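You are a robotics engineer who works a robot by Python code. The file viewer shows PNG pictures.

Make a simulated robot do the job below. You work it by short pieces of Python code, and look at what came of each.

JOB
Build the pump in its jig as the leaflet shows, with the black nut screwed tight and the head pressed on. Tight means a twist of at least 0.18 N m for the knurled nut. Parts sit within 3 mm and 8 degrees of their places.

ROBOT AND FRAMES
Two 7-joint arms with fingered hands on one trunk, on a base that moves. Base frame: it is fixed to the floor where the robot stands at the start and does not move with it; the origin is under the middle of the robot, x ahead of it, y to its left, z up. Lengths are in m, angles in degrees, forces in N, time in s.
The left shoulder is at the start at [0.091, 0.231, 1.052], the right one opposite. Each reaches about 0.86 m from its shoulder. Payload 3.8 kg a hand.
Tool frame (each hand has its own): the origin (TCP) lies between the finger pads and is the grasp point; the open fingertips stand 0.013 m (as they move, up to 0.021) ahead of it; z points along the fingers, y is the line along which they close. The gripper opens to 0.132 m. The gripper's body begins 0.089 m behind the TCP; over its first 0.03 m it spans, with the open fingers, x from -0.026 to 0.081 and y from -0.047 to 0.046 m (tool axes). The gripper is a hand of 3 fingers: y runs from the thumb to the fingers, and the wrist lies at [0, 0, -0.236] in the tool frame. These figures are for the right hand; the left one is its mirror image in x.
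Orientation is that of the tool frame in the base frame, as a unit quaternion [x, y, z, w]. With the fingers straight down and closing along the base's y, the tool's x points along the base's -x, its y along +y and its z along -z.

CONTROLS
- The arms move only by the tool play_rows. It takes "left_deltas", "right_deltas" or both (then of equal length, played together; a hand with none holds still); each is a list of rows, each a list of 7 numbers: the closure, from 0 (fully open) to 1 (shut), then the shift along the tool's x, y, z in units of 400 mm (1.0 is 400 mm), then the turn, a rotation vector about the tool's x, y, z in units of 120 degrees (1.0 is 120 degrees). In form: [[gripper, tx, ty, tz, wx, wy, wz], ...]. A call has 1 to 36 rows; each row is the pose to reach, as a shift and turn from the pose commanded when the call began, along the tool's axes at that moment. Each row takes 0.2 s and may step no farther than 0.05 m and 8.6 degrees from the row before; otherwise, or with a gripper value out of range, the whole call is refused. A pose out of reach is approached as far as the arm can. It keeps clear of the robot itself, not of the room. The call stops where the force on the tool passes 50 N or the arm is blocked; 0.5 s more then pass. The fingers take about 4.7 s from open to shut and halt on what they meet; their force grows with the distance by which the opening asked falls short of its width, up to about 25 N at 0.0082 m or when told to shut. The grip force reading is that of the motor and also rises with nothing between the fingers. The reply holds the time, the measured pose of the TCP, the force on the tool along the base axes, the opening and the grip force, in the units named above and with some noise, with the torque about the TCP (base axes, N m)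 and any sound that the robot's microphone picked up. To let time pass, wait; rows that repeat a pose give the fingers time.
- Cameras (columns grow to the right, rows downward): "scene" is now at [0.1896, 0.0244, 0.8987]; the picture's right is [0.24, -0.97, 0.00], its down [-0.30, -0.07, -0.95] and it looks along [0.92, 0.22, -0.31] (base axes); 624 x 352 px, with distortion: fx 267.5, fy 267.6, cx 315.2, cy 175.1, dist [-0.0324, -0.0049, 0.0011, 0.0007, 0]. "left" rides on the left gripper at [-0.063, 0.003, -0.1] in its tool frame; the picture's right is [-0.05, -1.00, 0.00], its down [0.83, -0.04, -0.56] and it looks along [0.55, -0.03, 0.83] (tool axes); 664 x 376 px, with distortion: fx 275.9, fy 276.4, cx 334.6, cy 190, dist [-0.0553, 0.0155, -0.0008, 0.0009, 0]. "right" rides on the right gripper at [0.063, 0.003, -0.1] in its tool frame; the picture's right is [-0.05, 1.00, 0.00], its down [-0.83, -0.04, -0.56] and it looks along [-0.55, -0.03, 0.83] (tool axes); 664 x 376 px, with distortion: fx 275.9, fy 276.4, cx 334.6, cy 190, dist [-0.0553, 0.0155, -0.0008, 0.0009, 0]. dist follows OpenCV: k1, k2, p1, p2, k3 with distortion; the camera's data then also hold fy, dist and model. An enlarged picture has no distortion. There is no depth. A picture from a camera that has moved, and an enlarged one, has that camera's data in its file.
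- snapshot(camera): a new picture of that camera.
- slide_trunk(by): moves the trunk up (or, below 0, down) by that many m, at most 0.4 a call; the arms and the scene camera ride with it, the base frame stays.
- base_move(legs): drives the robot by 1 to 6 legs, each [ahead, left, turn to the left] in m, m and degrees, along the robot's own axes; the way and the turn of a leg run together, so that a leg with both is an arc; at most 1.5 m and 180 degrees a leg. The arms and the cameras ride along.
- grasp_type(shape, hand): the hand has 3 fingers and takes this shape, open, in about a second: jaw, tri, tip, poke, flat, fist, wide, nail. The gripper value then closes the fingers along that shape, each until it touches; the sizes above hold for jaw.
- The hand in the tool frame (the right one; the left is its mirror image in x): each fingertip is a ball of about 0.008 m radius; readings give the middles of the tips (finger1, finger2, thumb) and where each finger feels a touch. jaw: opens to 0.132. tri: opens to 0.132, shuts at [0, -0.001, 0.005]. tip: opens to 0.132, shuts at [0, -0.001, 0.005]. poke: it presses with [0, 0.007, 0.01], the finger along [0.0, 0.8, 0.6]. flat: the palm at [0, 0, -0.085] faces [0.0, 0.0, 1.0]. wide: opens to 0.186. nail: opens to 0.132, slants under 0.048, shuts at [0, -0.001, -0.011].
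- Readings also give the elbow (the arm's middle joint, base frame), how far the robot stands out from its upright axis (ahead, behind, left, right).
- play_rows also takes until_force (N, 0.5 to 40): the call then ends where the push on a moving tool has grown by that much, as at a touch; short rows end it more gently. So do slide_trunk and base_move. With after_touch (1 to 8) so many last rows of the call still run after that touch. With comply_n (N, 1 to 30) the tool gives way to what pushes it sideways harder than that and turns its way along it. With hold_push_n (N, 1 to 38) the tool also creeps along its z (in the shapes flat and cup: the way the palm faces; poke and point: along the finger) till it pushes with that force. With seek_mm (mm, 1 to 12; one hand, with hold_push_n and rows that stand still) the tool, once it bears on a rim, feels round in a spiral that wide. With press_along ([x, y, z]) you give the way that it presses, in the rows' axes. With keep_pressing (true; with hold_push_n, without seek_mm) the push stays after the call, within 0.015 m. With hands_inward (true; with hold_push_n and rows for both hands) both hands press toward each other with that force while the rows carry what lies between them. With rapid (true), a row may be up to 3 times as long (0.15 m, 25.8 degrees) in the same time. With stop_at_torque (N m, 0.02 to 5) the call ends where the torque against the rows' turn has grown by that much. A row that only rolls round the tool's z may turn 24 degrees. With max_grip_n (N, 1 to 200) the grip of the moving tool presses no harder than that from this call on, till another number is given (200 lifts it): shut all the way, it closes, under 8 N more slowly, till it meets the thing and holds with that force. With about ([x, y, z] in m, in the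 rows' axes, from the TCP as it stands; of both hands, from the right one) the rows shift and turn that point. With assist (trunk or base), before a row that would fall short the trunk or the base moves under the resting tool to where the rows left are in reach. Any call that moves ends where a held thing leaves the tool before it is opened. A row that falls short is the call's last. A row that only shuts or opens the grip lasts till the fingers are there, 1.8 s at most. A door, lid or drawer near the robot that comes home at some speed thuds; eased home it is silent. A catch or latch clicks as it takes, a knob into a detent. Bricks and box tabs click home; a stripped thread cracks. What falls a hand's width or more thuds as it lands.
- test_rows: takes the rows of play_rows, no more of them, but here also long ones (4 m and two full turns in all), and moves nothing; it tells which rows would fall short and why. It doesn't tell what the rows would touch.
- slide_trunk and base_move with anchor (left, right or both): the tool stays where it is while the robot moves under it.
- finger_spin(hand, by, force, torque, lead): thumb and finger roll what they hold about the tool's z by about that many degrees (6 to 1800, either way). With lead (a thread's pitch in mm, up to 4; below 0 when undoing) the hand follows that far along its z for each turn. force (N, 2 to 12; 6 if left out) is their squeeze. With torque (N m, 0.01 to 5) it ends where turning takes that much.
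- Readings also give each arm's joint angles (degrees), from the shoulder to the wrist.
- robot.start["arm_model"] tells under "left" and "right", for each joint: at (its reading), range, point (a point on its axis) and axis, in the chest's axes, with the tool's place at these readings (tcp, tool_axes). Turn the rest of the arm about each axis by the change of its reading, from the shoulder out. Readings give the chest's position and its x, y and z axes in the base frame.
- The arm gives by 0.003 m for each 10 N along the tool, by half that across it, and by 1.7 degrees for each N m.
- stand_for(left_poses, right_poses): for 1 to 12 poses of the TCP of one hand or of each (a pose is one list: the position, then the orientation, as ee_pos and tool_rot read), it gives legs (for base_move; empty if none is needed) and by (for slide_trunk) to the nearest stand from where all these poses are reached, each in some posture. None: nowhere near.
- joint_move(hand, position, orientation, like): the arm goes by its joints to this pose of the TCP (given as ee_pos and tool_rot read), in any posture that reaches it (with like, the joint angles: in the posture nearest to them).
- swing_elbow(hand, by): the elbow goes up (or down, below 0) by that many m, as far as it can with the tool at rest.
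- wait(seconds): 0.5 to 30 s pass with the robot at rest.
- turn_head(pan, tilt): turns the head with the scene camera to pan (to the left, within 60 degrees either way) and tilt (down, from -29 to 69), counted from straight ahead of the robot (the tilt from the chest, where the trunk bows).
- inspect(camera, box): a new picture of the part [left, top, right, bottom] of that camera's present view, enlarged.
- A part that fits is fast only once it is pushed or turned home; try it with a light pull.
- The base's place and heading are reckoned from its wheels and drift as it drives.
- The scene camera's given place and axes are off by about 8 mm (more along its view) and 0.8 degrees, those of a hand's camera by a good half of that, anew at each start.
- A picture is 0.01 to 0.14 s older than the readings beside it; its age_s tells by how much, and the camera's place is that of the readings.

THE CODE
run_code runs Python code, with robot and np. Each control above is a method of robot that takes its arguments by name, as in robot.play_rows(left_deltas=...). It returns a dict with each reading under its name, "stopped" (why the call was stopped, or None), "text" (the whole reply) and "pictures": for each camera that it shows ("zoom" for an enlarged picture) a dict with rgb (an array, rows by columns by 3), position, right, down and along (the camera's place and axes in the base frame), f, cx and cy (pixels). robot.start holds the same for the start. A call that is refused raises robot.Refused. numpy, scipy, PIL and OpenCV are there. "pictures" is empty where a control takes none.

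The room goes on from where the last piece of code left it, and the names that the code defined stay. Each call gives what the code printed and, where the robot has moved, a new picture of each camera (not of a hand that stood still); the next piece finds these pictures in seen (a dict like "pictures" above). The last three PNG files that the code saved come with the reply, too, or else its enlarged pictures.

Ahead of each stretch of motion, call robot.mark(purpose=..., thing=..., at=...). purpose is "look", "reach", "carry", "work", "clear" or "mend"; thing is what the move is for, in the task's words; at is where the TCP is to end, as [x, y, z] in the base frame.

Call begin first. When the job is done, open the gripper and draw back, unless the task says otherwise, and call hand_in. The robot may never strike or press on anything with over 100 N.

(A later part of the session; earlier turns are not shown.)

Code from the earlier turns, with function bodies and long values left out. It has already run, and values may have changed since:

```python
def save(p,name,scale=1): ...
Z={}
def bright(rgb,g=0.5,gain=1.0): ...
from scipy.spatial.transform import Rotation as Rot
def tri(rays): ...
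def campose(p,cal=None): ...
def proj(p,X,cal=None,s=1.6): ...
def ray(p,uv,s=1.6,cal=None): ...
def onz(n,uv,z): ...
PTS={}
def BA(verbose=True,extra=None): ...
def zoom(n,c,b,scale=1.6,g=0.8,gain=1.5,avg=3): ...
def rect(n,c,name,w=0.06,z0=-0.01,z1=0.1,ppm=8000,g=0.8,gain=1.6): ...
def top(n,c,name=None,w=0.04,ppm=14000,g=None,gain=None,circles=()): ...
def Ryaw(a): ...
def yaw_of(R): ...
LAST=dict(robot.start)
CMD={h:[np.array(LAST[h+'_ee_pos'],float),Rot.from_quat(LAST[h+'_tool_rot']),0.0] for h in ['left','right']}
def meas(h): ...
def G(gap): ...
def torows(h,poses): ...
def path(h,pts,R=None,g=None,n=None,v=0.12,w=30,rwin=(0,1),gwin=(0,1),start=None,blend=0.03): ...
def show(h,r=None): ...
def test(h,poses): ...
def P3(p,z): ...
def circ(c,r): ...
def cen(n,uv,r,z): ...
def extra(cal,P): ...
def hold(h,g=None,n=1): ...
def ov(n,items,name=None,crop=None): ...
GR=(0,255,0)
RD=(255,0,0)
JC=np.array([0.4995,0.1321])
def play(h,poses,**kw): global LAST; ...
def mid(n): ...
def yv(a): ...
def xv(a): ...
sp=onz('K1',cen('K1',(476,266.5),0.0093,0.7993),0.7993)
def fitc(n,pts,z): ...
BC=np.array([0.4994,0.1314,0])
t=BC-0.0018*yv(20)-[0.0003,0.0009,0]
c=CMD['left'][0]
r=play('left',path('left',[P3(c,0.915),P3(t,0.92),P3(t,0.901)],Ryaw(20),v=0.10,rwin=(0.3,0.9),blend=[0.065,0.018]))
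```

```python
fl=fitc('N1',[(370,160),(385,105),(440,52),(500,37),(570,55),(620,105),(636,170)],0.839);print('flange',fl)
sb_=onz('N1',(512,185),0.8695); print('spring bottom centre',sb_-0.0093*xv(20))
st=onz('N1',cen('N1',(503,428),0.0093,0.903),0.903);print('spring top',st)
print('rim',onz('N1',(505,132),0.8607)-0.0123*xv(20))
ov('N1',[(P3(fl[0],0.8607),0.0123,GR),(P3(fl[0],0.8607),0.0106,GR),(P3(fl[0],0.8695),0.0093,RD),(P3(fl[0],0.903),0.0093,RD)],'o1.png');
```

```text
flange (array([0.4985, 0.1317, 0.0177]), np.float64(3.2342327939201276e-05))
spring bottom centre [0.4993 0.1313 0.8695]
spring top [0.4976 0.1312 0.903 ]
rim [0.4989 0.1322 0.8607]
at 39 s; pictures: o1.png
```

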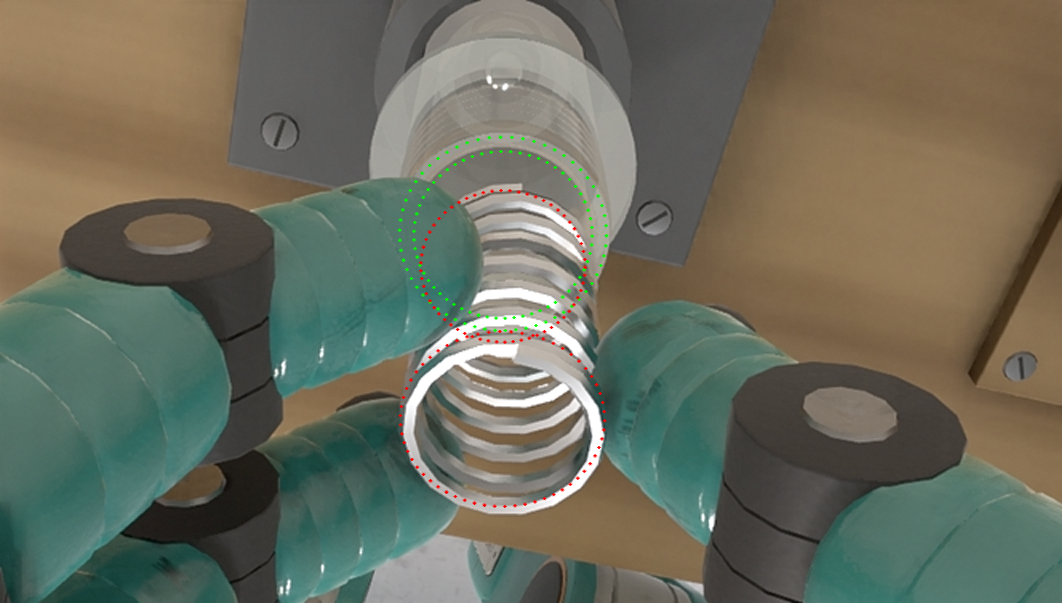

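```python
t=CMD['left'][0]+0.0007*yv(20)
r=play('left',path('left',[P3(t,0.897),P3(t,0.8795)],n=6,blend=0.002),until_force=2.5)
zoom('O0','scene',[245,85,349,165]);
if not r['stopped']:
    robot.mark(purpose='clear',thing='spring',at=list(map(float,CMD['left'][0])))
    r=play('left',hold('left',G(0.022)))
zoom('O1','left',[270,70,410,190]);zoom('O2','scene',[245,105,349,185]);
```

```text
t 41.2 stopped None | pos [0.4995 0.1306 0.8781] cmd [0.4995 0.1295 0.8795] yaw 19.92 z [ 0.  0. -1.]
  F [-0.2, -0.7, 1.0] T [-0.03, -0.02, -0.01] gap 0.0107 grip 4.8 tips [[-0.0121, 0.0128, 0.0042], [0.0124, 0.0136, 0.005], [-0.0007, -0.0141, 0.0044]] j [140.7, 64.3, -100.8, 105.8, -68.8, 77.4, -4.6]
   {'left_touch': [[-0.0075, 0.0088, 0.0046], [0.0069, 0.0089, 0.0054], [0.0016, -0.007, 0.0035]], "left joints allow a turn about the tool's z of": [170.0, -190.0]}
t 42.3 stopped None | pos [0.4996 0.1308 0.8782] cmd [0.4995 0.1295 0.8795] yaw 19.92 z [ 0.  0. -1.]
  F [0.5, -0.9, -0.1] T [0.02, -0.01, -0.01] gap 0.0201 grip 0.0 tips [[-0.0113, 0.019, 0.0066], [0.0116, 0.0184, 0.0044], [-0.0002, -0.0198, 0.0044]] j [140.7, 64.3, -100.8, 105.8, -68.8, 77.4, -4.6]
   {'left_mean force': [-0.07, -0.02, 0.05], 'right_mean force': [0.01, 0.15, 0.28], "left joints allow a turn about the tool's z of": [170.0, -190.0]}
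at 42 s; pictures: scene, left, O0.png, O1.png, O2.png
```

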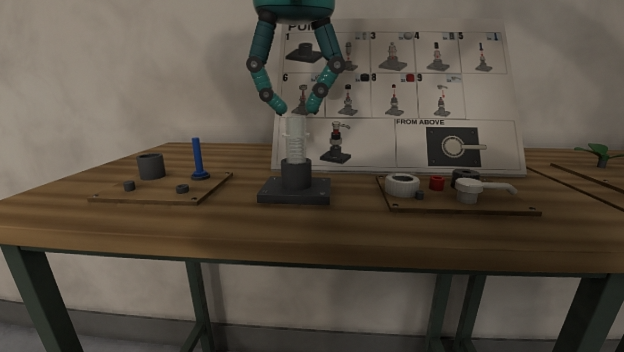

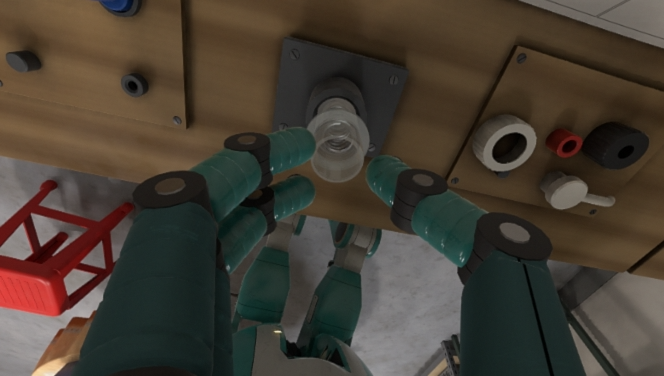

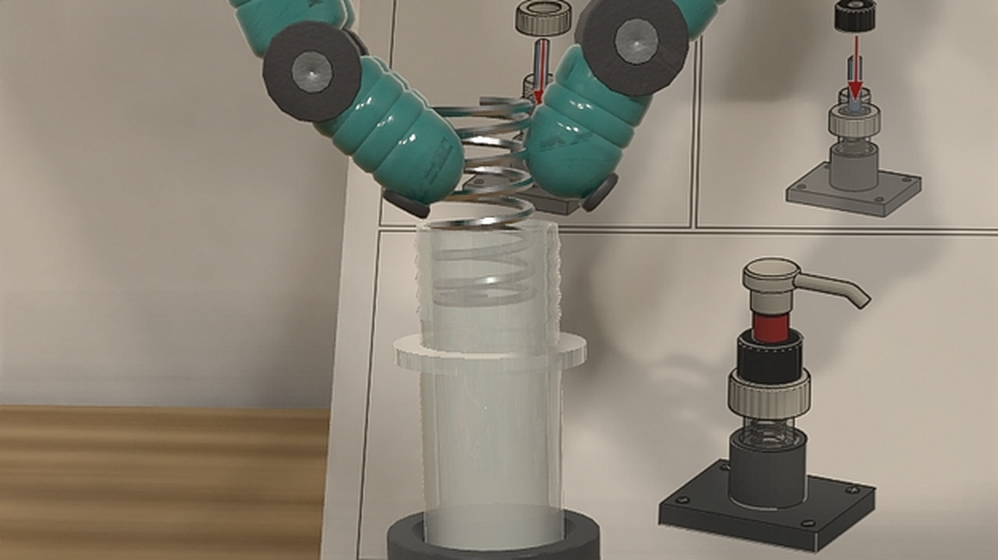

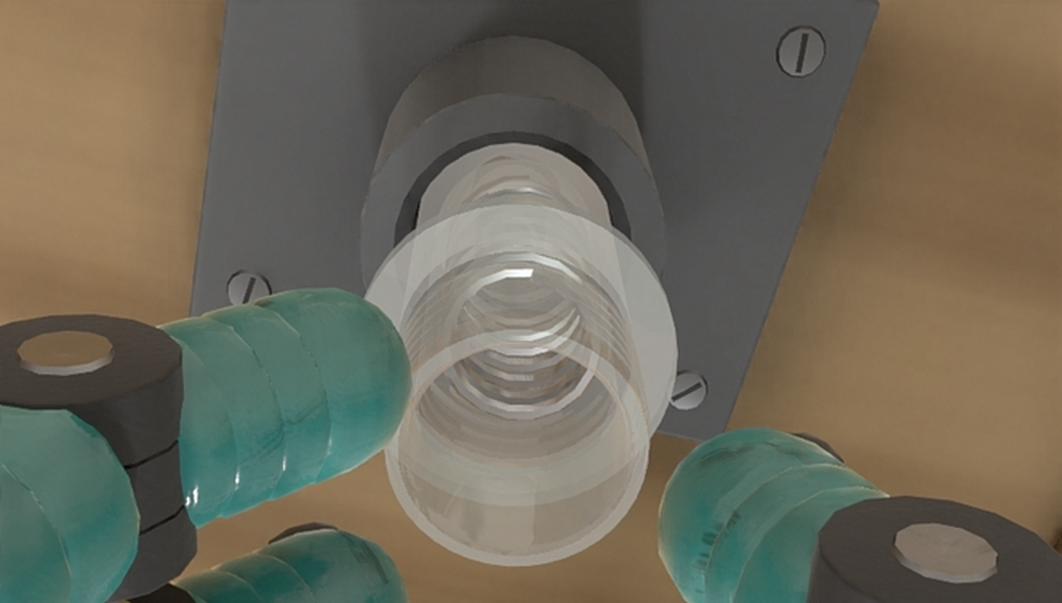

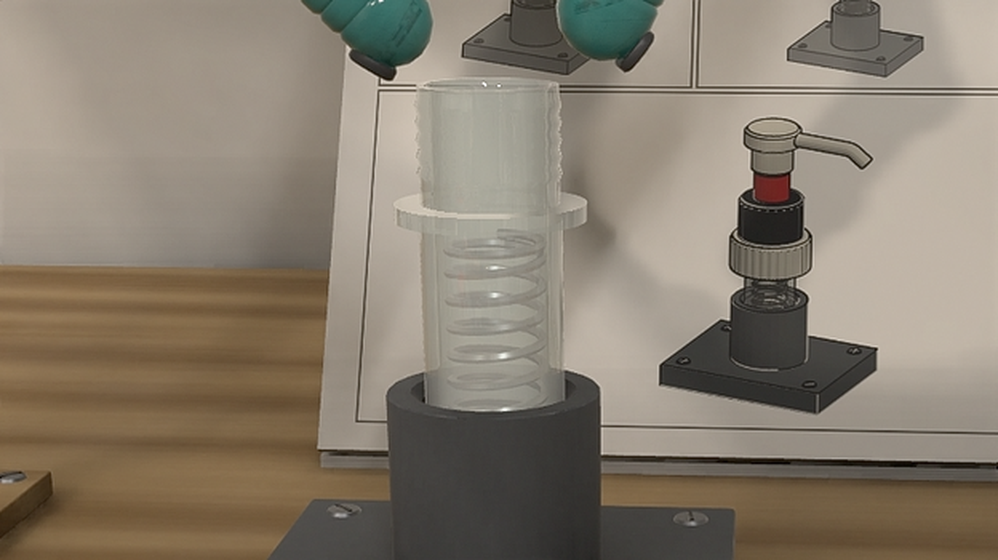

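```python
t=np.array([0.5128,0.2899,0])-0.0033*yv(20)-[0.0003,0.0009,0]
robot.mark(purpose='reach',thing='piston',at=[t[0],t[1],0.821])
c=CMD['left'][0]
r=play('left',path('left',[P3(c,0.893),P3(t,0.882),P3(t,0.85)],None,G(0.02),v=0.10,blend=[0.014,0.028]))
zoom('P1','left',[270,90,410,210]);zoom('P2','scene',[145,105,255,190]);
print(mid('P1'))
ov('P1',[(P3(mid('P1')+0.0033*yv(20),0.826),0.0044,GR),(P3(mid('P1')+0.0033*yv(20),0.7735),0.01,GR)],'o1.png');
```

```text
t 44.7 stopped None | pos [0.5133 0.2857 0.8491] cmd [0.5136 0.2859 0.85  ] yaw 19.92 z [ 0.  0. -1.]
  F [-1.2, 0.3, -0.5] T [-0.03, 0.02, 0.02] gap 0.0193 grip 0.0 tips [[-0.0122, 0.0176, 0.006], [0.0116, 0.0184, 0.0044], [0.0, -0.0183, 0.0041]] j [134.0, 84.1, -103.4, 105.7, -74.2, 77.8, -24.6]
   {"left joints allow a turn about the tool's z of": [150.0, -200.0]}
[0.5129 0.287  0.8442]
at 45 s; pictures: scene, left, P1.png, P2.png, o1.png
```

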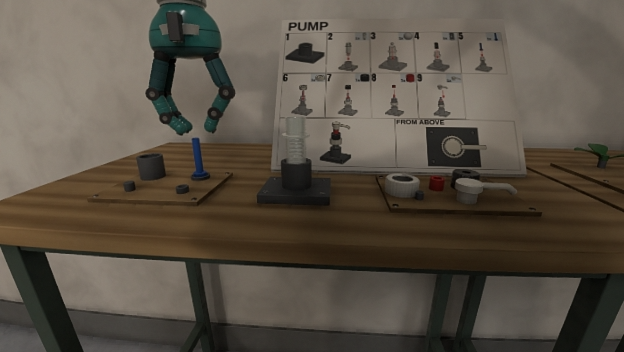

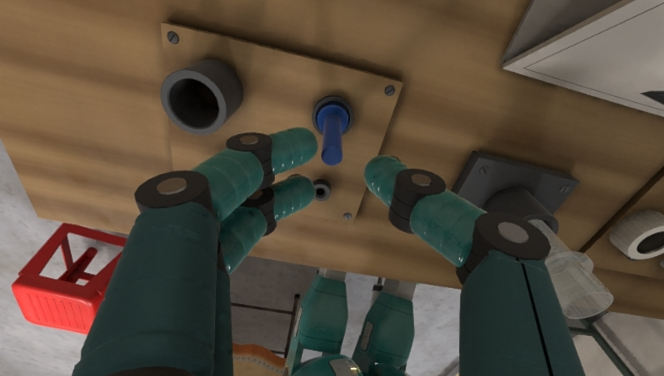

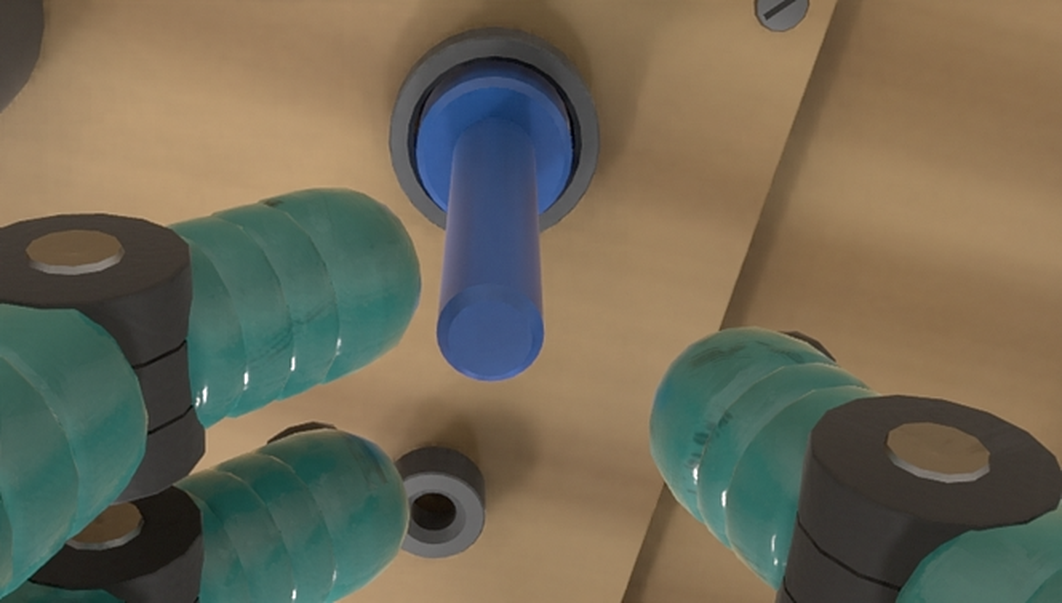

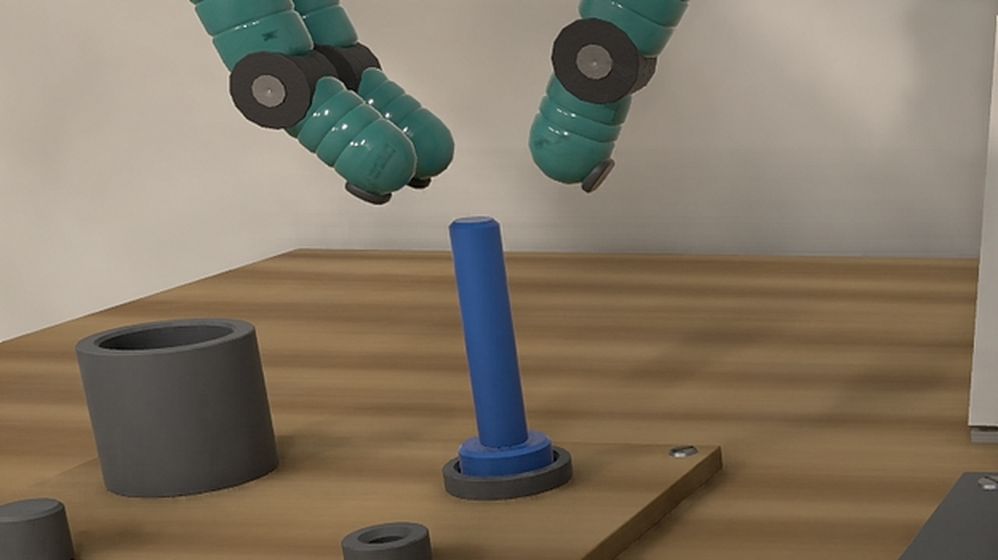

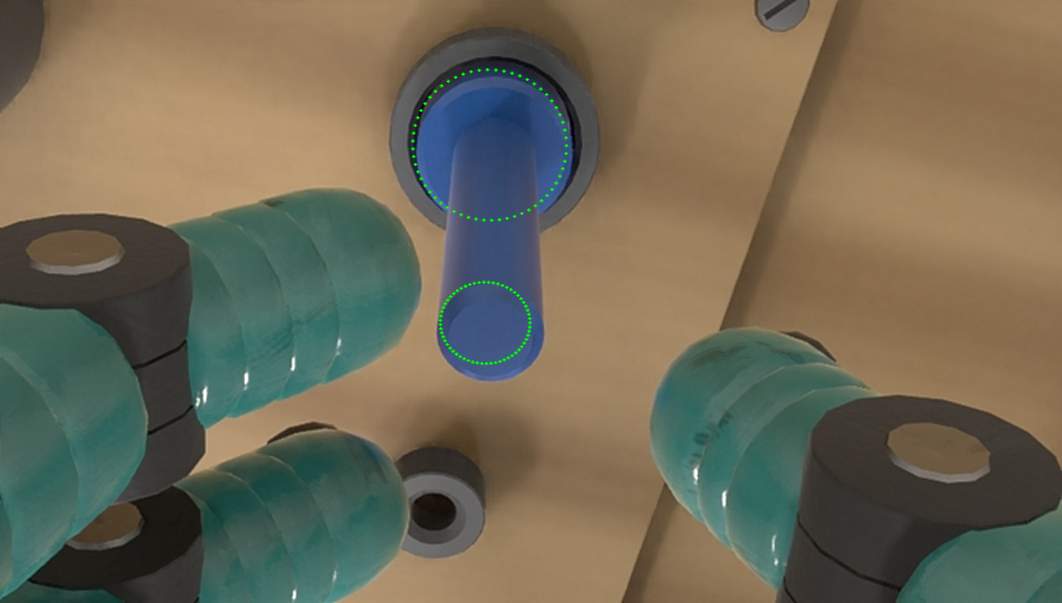

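```python
f1=tri([ray(Z['P1'],(340,268)),ray(Z['P2'],(420,146))]);f2=tri([ray(Z['P1'],(337,501)),ray(Z['P2'],(380,158))]);th=tri([ray(Z['P1'],(728,402)),ray(Z['P2'],(564,149))])
pt=tri([ray(Z['P1'],(490,338)),ray(Z['P2'],(473,220))])
print(f1,f2,th,pt,mid('P1'),sep='\n')
m=((f1[0]+f2[0])/2+th[0])/2
print(m,'stem rel. to tips',(pt[0]-m)@xv(20),(pt[0]-m)@yv(20),'rel. mid',(pt[0]-mid('P1'))@xv(20),(pt[0]-mid('P1'))@yv(20))
```

```text
(array([0.5186, 0.3062, 0.8418]), [np.float64(0.5), np.float64(0.5)])
(array([0.4967, 0.2989, 0.8422]), [np.float64(0.4), np.float64(0.4)])
(array([0.5201, 0.2703, 0.8421]), [np.float64(0.3), np.float64(0.3)])
(array([0.5108, 0.2893, 0.8269]), [np.float64(0.2), np.float64(0.2)])
[0.5129 0.287  0.8442]
[0.5139 0.2864 0.8421] stem rel. to tips -0.0019196043236507675 0.0037097196688706635 rel. mid -0.0012033126373947117 0.002885407054786473
at 45 s; pictures: none, as the robot has not moved
```

```python
t=CMD['left'][0]-0.0015*xv(20)
r=play('left',path('left',[P3(t,0.842),P3(t,0.8225)],None,G(0.013),n=5,blend=0.004))
r=play('left',hold('left',1.0),max_grip_n=2)
zoom('Q1','left',[270,100,410,220]);zoom('Q2','scene',[145,105,255,190]);
```

```text
t 46.2 stopped None | pos [0.5106 0.2852 0.8211] cmd [0.5122 0.2854 0.8225] yaw 19.92 z [ 0.  0. -1.]
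  F [-1.0, 0.5, -1.2] T [-0.03, 0.02, 0.0] gap 0.0121 grip 0.1 tips [[-0.0118, 0.0144, 0.0065], [0.0125, 0.0143, 0.0046], [0.0003, -0.0149, 0.0037]] j [132.8, 83.3, -106.2, 106.8, -75.8, 73.7, -23.7]
   {"left joints allow a turn about the tool's z of": [150.0, -200.0]}
t 47.1 stopped None | pos [0.5108 0.2853 0.8215] cmd [0.5122 0.2854 0.8225] yaw 19.92 z [ 0.  0. -1.]
  F [0.0, 0.2, 0.9] T [0.02, 0.02, -0.01] gap 0.0 grip 1.7 tips [[-0.0121, 0.0078, 0.0064], [0.0114, 0.0077, 0.0053], [-0.0006, -0.0085, 0.0036]] j [132.9, 83.3, -106.2, 106.7, -75.8, 73.7, -23.7]
   {'left_mean force': [0.23, -0.05, 0.12], 'left_touch': [[-0.0054, 0.0046, 0.0058], [0.0056, 0.0045, 0.0052], [0.0005, -0.0008, 0.0036]], 'right_mean force': [0.06, -0.22, -0.3], "left joints allow a turn about the tool's z of": [150.0, -200.0]}
at 47 s; pictures: scene, left, Q1.png, Q2.png
```

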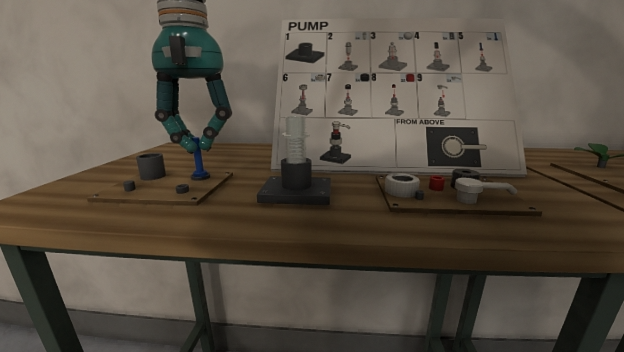

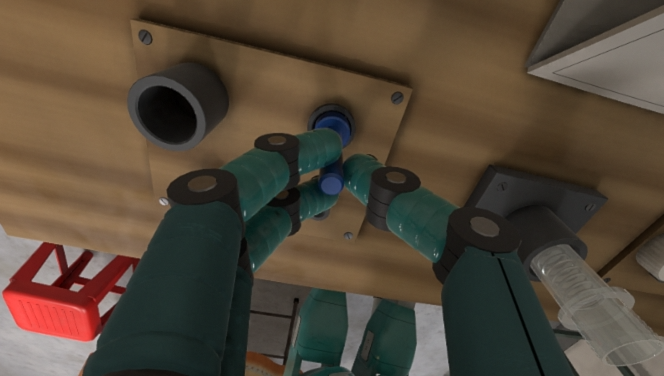

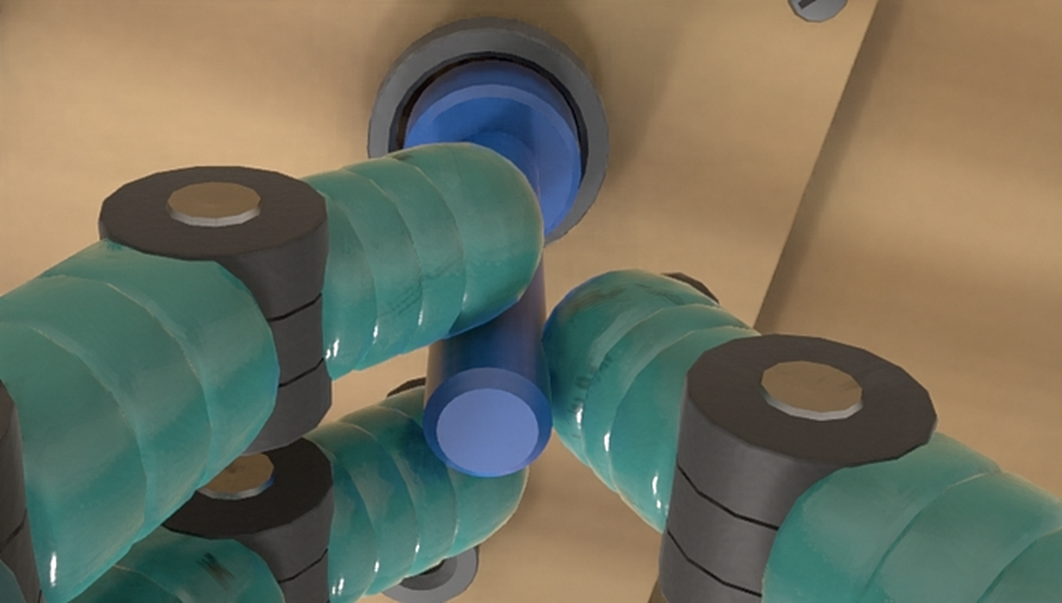

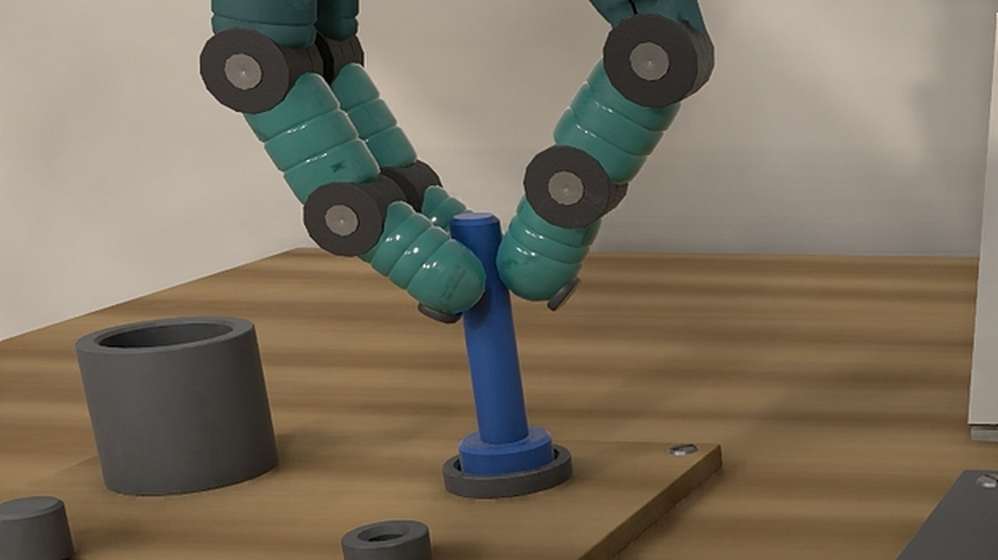

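```python
t=np.array([0.5005,0.1277,0])
robot.mark(purpose='carry',thing='piston',at=[t[0],t[1],0.892])
c=CMD['left'][0]
r=play('left',path('left',[P3(c,0.945),P3(t,0.945),P3(t,0.924)],None,v=0.085,blend=[0.07,0.018]))
zoom('R1','left',[270,70,410,210]);zoom('R2','scene',[245,55,349,140]);
save(rect('R2',P3(JC,0),None,0.06,0.84,0.935,8000),'r1.png');print(mid('R1'))
```

```text
t 50.6 stopped None | pos [0.4999 0.1273 0.9244] cmd [0.5005 0.1277 0.924 ] yaw 19.92 z [-0.0056 -0.003  -1.    ]
  F [-0.1, 0.1, -0.7] T [-0.02, -0.02, -0.01] gap 0.0 grip 2.4 tips [[-0.012, 0.0077, 0.0045], [0.0114, 0.0077, 0.0053], [-0.0004, -0.0077, 0.004]] j [144.0, 64.2, -98.2, 102.3, -64.7, 82.8, -6.5]
   {'left_touch': [[-0.0054, 0.0047, 0.0044], [0.0058, 0.0055, 0.0061], [0.0004, -0.0016, 0.0041]], "left joints allow a turn about the tool's z of": [170.0, -190.0]}
[0.5016 0.1285 0.9195]
at 51 s; pictures: scene, left, R1.png, R2.png, r1.png
```

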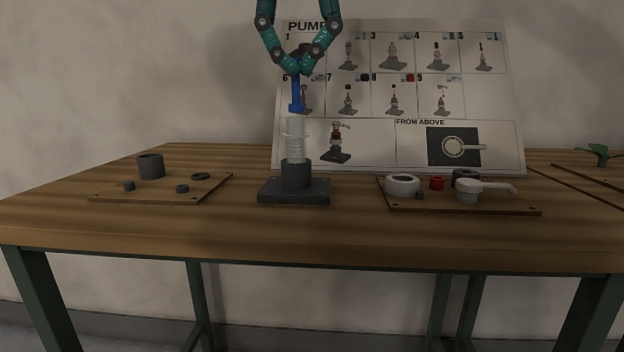

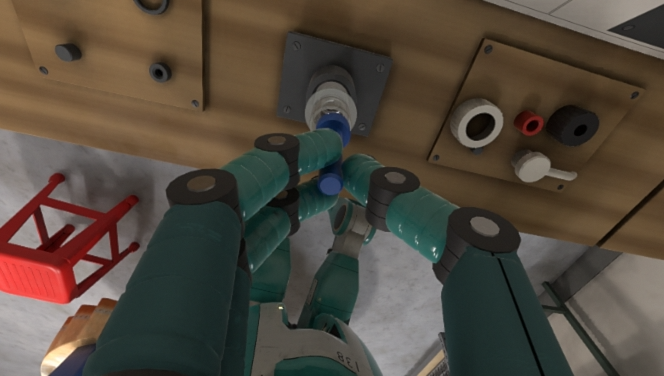

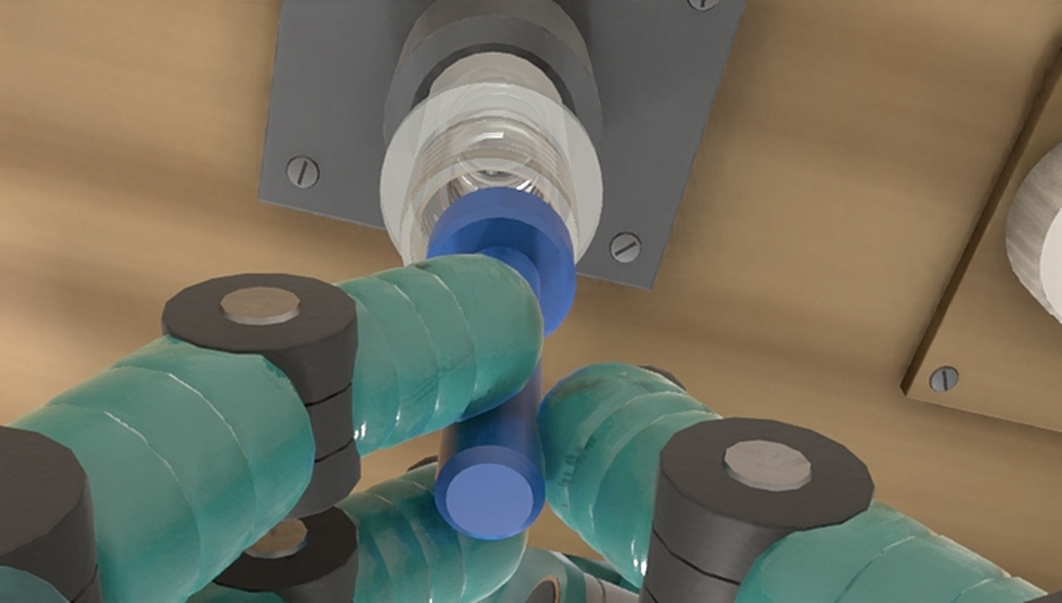

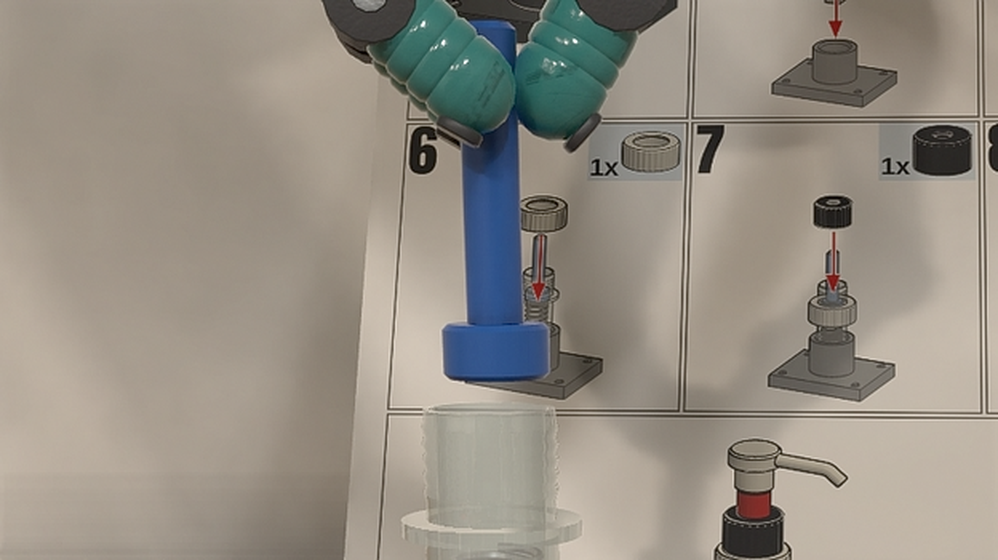

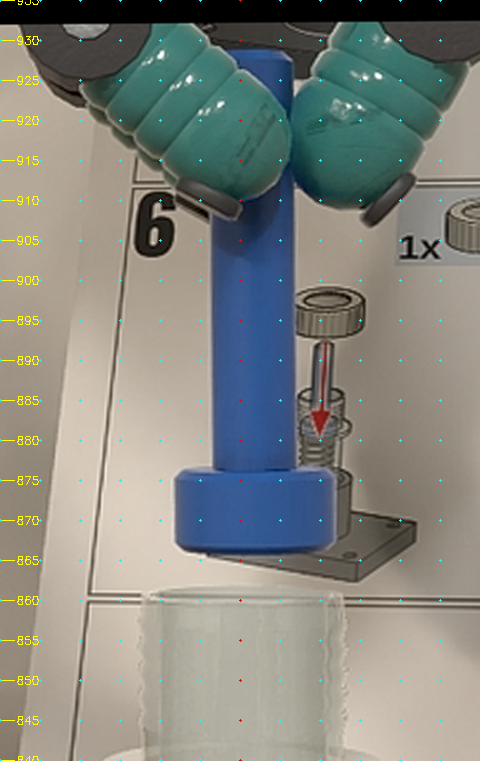

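```python
zoom('R3','left',[290,75,375,145])
def R13(uv,z): return tuple(proj(Z['R3'],onz('R1',uv,z)))
fl=fitc('R1',[(380,190),(392,140),(440,92),(490,81),(545,95),(590,140),(603,195)],0.839);print('flange',fl)
pb=fitc('R1',[(430,238),(455,200),(500,186),(545,201),(570,240)],0.8675);print('piston',pb)
print('top',onz('R1',(489.5,498),0.9288))
ov('R3',[(P3(fl[0],0.839),0.0176,GR),(P3(fl[0],0.8607),0.0123,GR),(P3(fl[0],0.8607),0.0106,GR),(P3(pb[0],0.8675),0.0101,RD)],'o1.png');
d=pb[0]-fl[0];print(P3(d,0)@xv(20),P3(d,0)@yv(20))
```

```text
flange (array([0.4989, 0.1318, 0.0178]), np.float64(8.721623712290225e-05))
piston (array([0.5004, 0.1308, 0.01  ]), np.float64(4.607185882682559e-05))
top [0.4997 0.1312 0.9288]
0.0010100573992934472 -0.0014712206336546106
at 51 s; pictures: R3.png, o1.png
```

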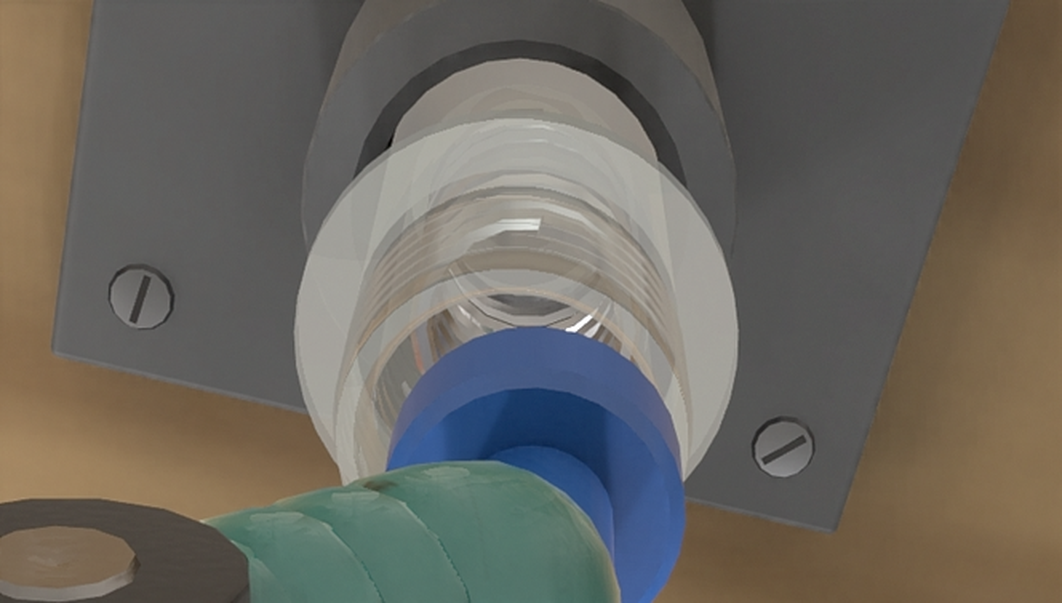

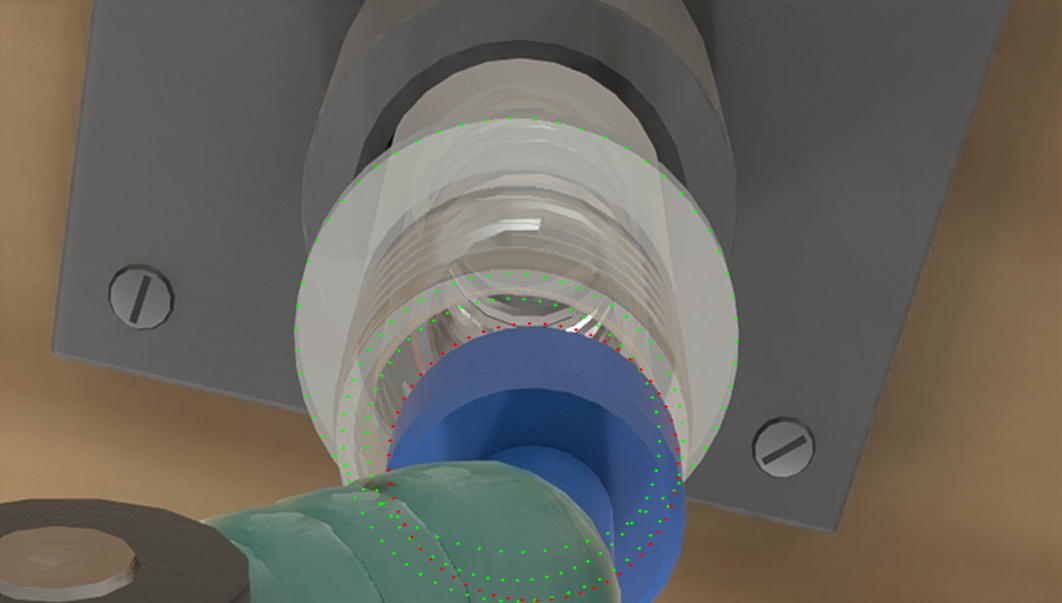

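```python
t=CMD['left'][0]+0.0012*yv(20)-0.0005*xv(20)
r=play('left',path('left',[P3(t,0.9215),P3(t,0.8915)],n=9,blend=0.001),until_force=2.5)
zoom('S1','left',[270,90,410,220]);zoom('S2','scene',[245,75,349,170]);
save(rect('S2',P3(JC,0),None,0.06,0.81,0.905,8000),'r1.png');print(mid('S1'))
```

```text
t 52.7 stopped None | pos [0.4986 0.1284 0.89  ] cmd [0.4996 0.1287 0.8915] yaw 20.04 z [-0.0059 -0.001  -1.    ]
  F [0.3, -0.7, 0.1] T [-0.01, -0.01, -0.02] gap 0.0 grip 2.1 tips [[-0.012, 0.0077, 0.0045], [0.0114, 0.0077, 0.0053], [-0.0004, -0.0077, 0.004]] j [142.1, 64.2, -100.9, 104.7, -67.0, 78.5, -5.6]
   {'left_touch': [[-0.0046, 0.0052, 0.0042], [0.0051, 0.0048, 0.0045], [-0.0004, -0.0015, 0.0043]], "left joints allow a turn about the tool's z of": [170.0, -190.0]}
[0.4981 0.1309 0.8866]
at 53 s; pictures: scene, left, S1.png, S2.png, r1.png
```

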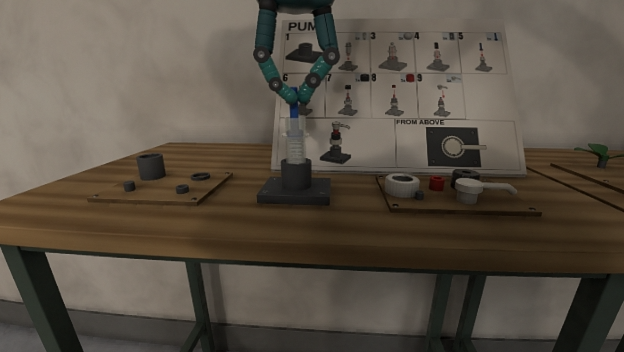

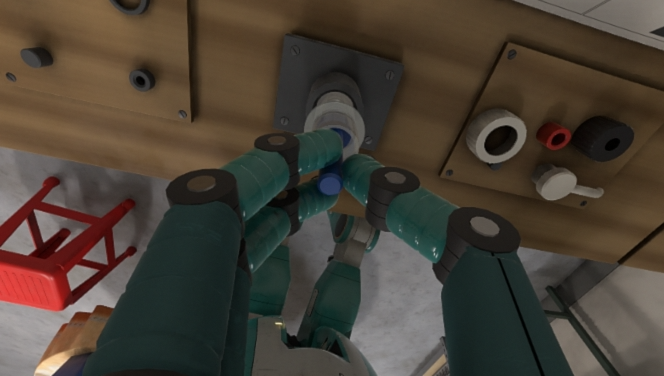

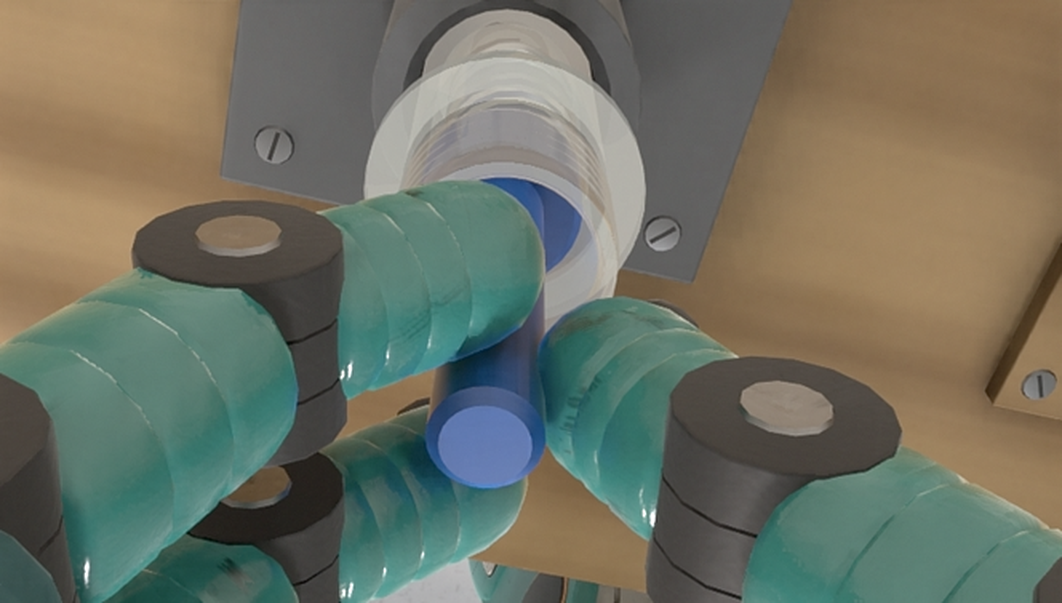

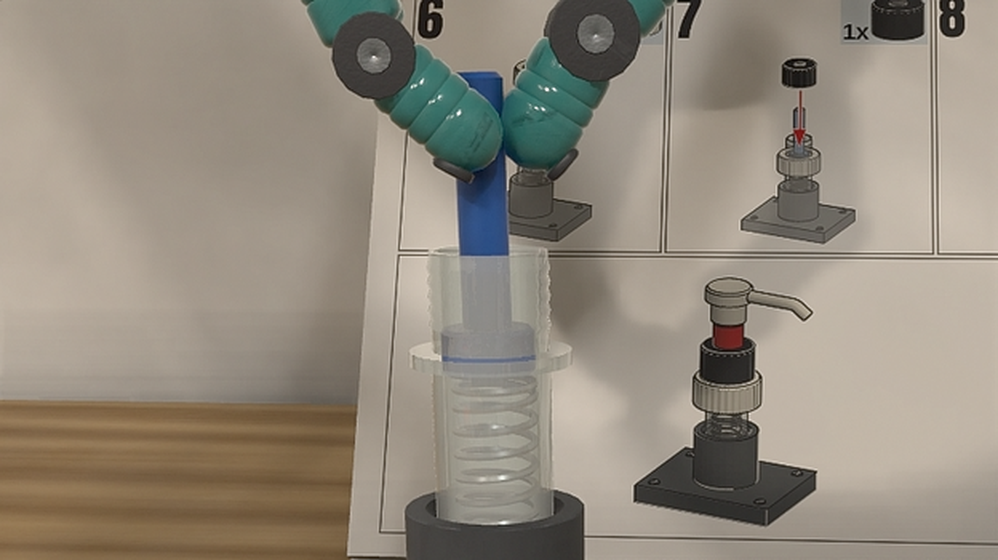

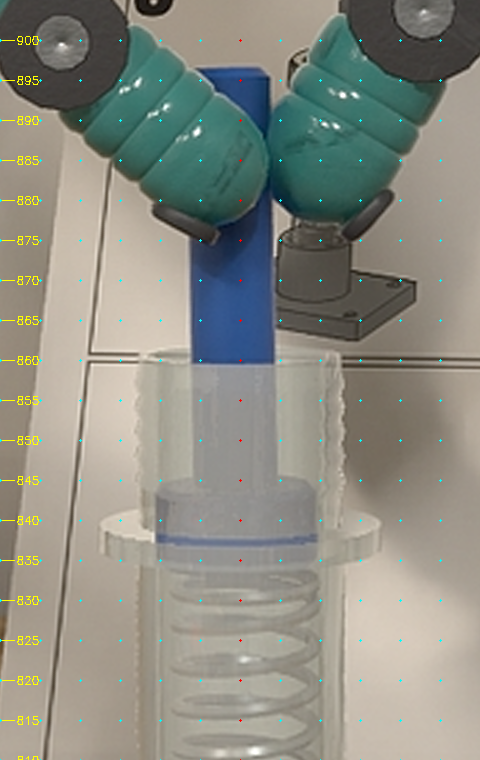

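```python
robot.mark(purpose='clear',thing='piston',at=[0.441,0.302,0.915])
r=play('left',hold('left',G(0.022)))
zoom('T1','left',[270,90,410,220]);zoom('T2','scene',[245,75,349,170]);zoom('T3','scene',[375,150,545,222]);
RP=Rot.from_rotvec(np.radians(25)*yv(109))*Ryaw(109);print(RP.as_matrix())
PL=path('left',[P3(CMD['left'][0],0.94),[0.441,0.302,0.915]],RP,G(0.07),n=20,rwin=(0.25,1),gwin=(0.2,1),blend=0.025)
tc=PTS['collar']-0.001*yv(58)
PR=path('right',[P3(tc,0.88),P3(tc,0.812)],Ryaw(58),G(0.056),n=20,blend=0.06)
print(robot.test_rows(left_deltas=torows('left',PL),right_deltas=torows('right',PR))['text'])
```

```text
t 54.3 stopped None | pos [0.4987 0.1284 0.8902] cmd [0.4996 0.1287 0.8915] yaw 20.04 z [-0.0056 -0.003  -1.    ]
  F [-0.5, 0.2, -0.7] T [-0.03, -0.01, -0.01] gap 0.0233 grip 0.1 tips [[-0.012, 0.0208, 0.0055], [0.0119, 0.0208, 0.0051], [0.0007, -0.0203, 0.0042]] j [142.1, 64.2, -100.9, 104.7, -67.0, 78.5, -5.6]
   {'left_mean force': [-0.08, 0.16, 0.01], 'right_mean force': [-0.11, 0.02, 0.04], "left joints allow a turn about the tool's z of": [170.0, -190.0]}
[[ 0.2951 -0.9455  0.1376]
 [-0.8569 -0.3256 -0.3996]
 [ 0.4226  0.     -0.9063]]
every row is in reach
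left fingertips at the last pose, as now bent (base frame): [[0.42, 0.305, 0.905], [0.428, 0.284, 0.915], [0.461, 0.307, 0.911]]
right fingertips at the last pose, as now bent (base frame): [[0.456, 0.025, 0.807], [0.468, 0.045, 0.807], [0.588, -0.044, 0.808]]
at 55 s; pictures: scene, left, T1.png, T2.png, T3.png
```

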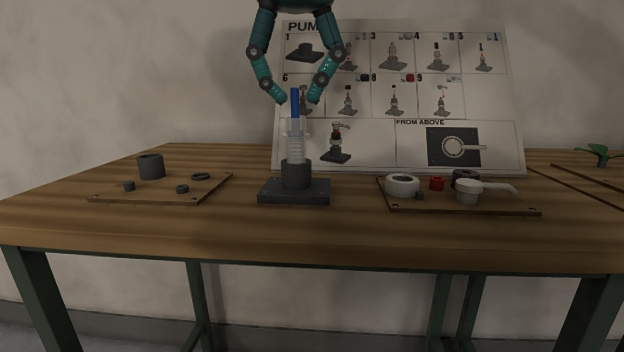

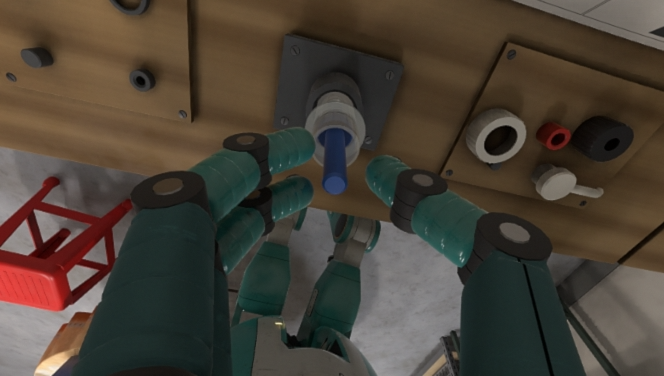

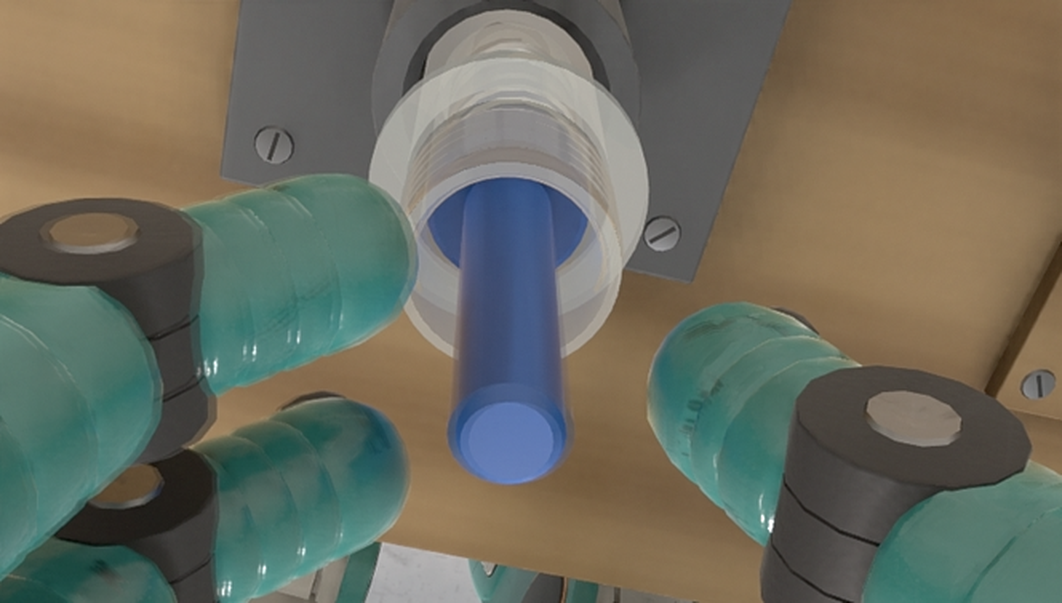

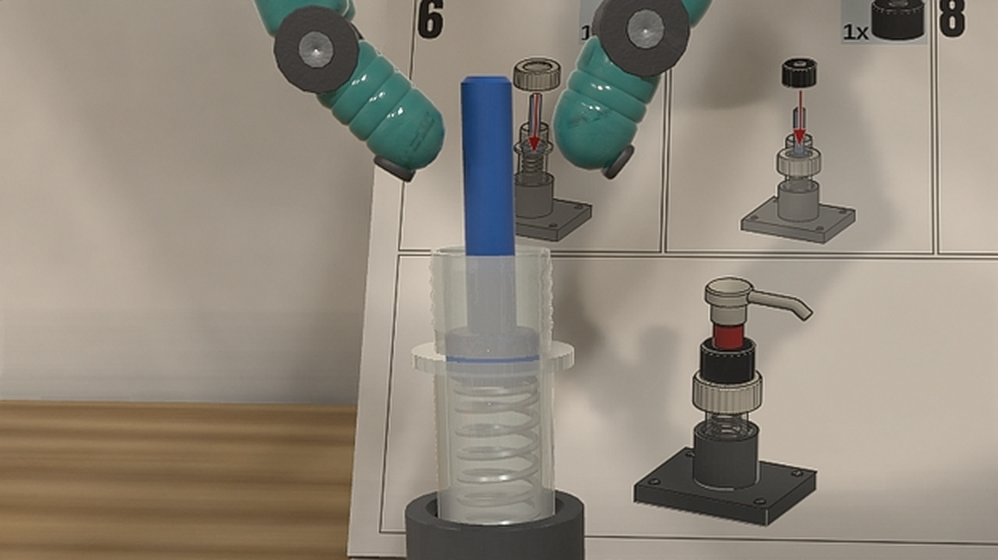

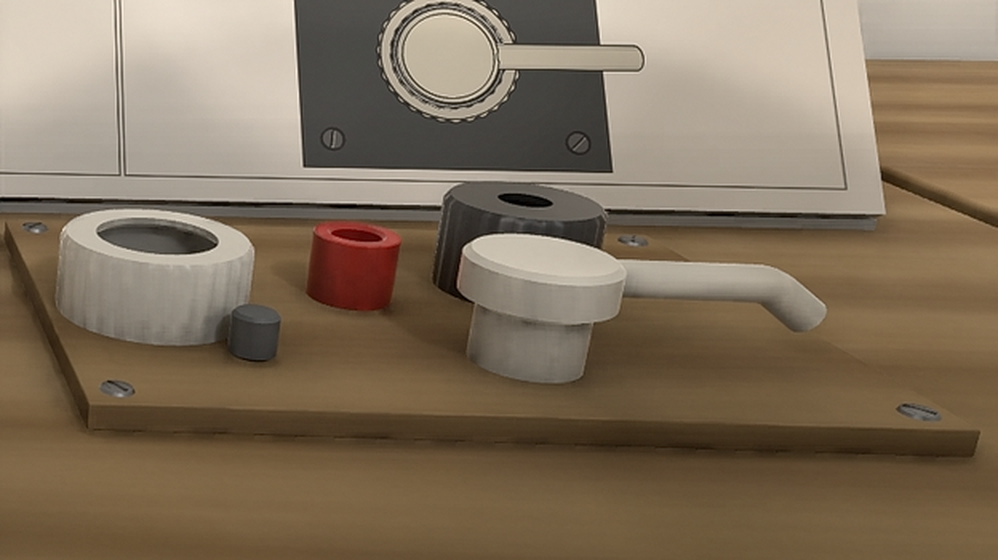

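```python
def play2(PL,PR,**kw):
    global LAST
    r=robot.play_rows(left_deltas=torows('left',PL),right_deltas=torows('right',PR),**kw); LAST=r
    for h,P in (('left',PL),('right',PR)):
        CMD[h]=[P[-1][0].copy(),P[-1][1],P[-1][2]]; show(h)
    return r
PL=path('left',[P3(CMD['left'][0],0.947),[0.441,0.302,0.915]],RP,G(0.07),n=20,rwin=(0.25,1),gwin=(0.2,1),blend=0.024)
robot.mark(purpose='reach',thing='white collar',at=[tc[0],tc[1],0.782])
r=play2(PL,PR)
zoom('U1','right',[220,60,480,220]);zoom('U2','scene',[345,120,475,215]);zoom('U3','right',[0,130,300,376]);
for k in ['collar','red','pegR','rNL','rFL','head','nut','jNR','jFR']: print(k,proj(Z['U1'],PTS[k]),proj(Z['U3'],PTS[k]))
```

```text
t 59.1 stopped None | pos [0.4423 0.3044 0.9133] cmd [0.441 0.302 0.915] yaw 109.33 z [ 0.1388 -0.3952 -0.908 ]
  F [0.4, -1.1, 0.0] T [0.02, 0.02, -0.01] gap 0.069 grip 0.1 tips [[-0.012, 0.0424, 0.0057], [0.0125, 0.0419, 0.0053], [0.0, -0.0436, 0.005]] j [139.4, 112.1, -101.4, 119.5, -59.4, 70.2, 51.0]
   {"left joints allow a turn about the tool's z of": [220.0, -120.0], "right joints allow a turn about the tool's z of": [250.0, -90.0]}
t 59.1 stopped None | pos [ 0.5223 -0.0045  0.8129] cmd [ 0.5255 -0.0052  0.812 ] yaw 57.90 z [-0.0054  0.0016 -1.    ]
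  F [0.1, -0.2, -0.3] T [0.05, -0.01, -0.02] gap 0.0537 grip 0.1 tips [[0.0121, 0.0354, 0.0053], [-0.012, 0.0353, 0.0043], [-0.0001, -0.0356, 0.0036]] j [119.8, 40.6, -78.1, 88.8, 94.4, -87.6, -73.5]
   {"left joints allow a turn about the tool's z of": [220.0, -120.0], "right joints allow a turn about the tool's z of": [250.0, -90.0]}
collar [465.1229 346.5096] [825.1329  55.4379]
red [118.9769 149.1303] [606.9576 -68.97  ]
pegR [512.2849 114.4564] [854.859  -90.8249]
rNL [773.6764 163.8614] [1019.6136  -59.685 ]
rFL [296.5719 573.5282] [718.8955 198.5273]
head [ 120.6114 -284.5282] [ 607.9879 -342.3041]
nut [-258.5955  -50.9992] [ 368.9744 -195.1112]
jNR [989.4664 583.9644] [1155.6257  205.1052]
jFR [743.2744 733.329 ] [1000.4513  299.2495]
at 59 s; pictures: scene, right, left, U1.png, U2.png, U3.png
```

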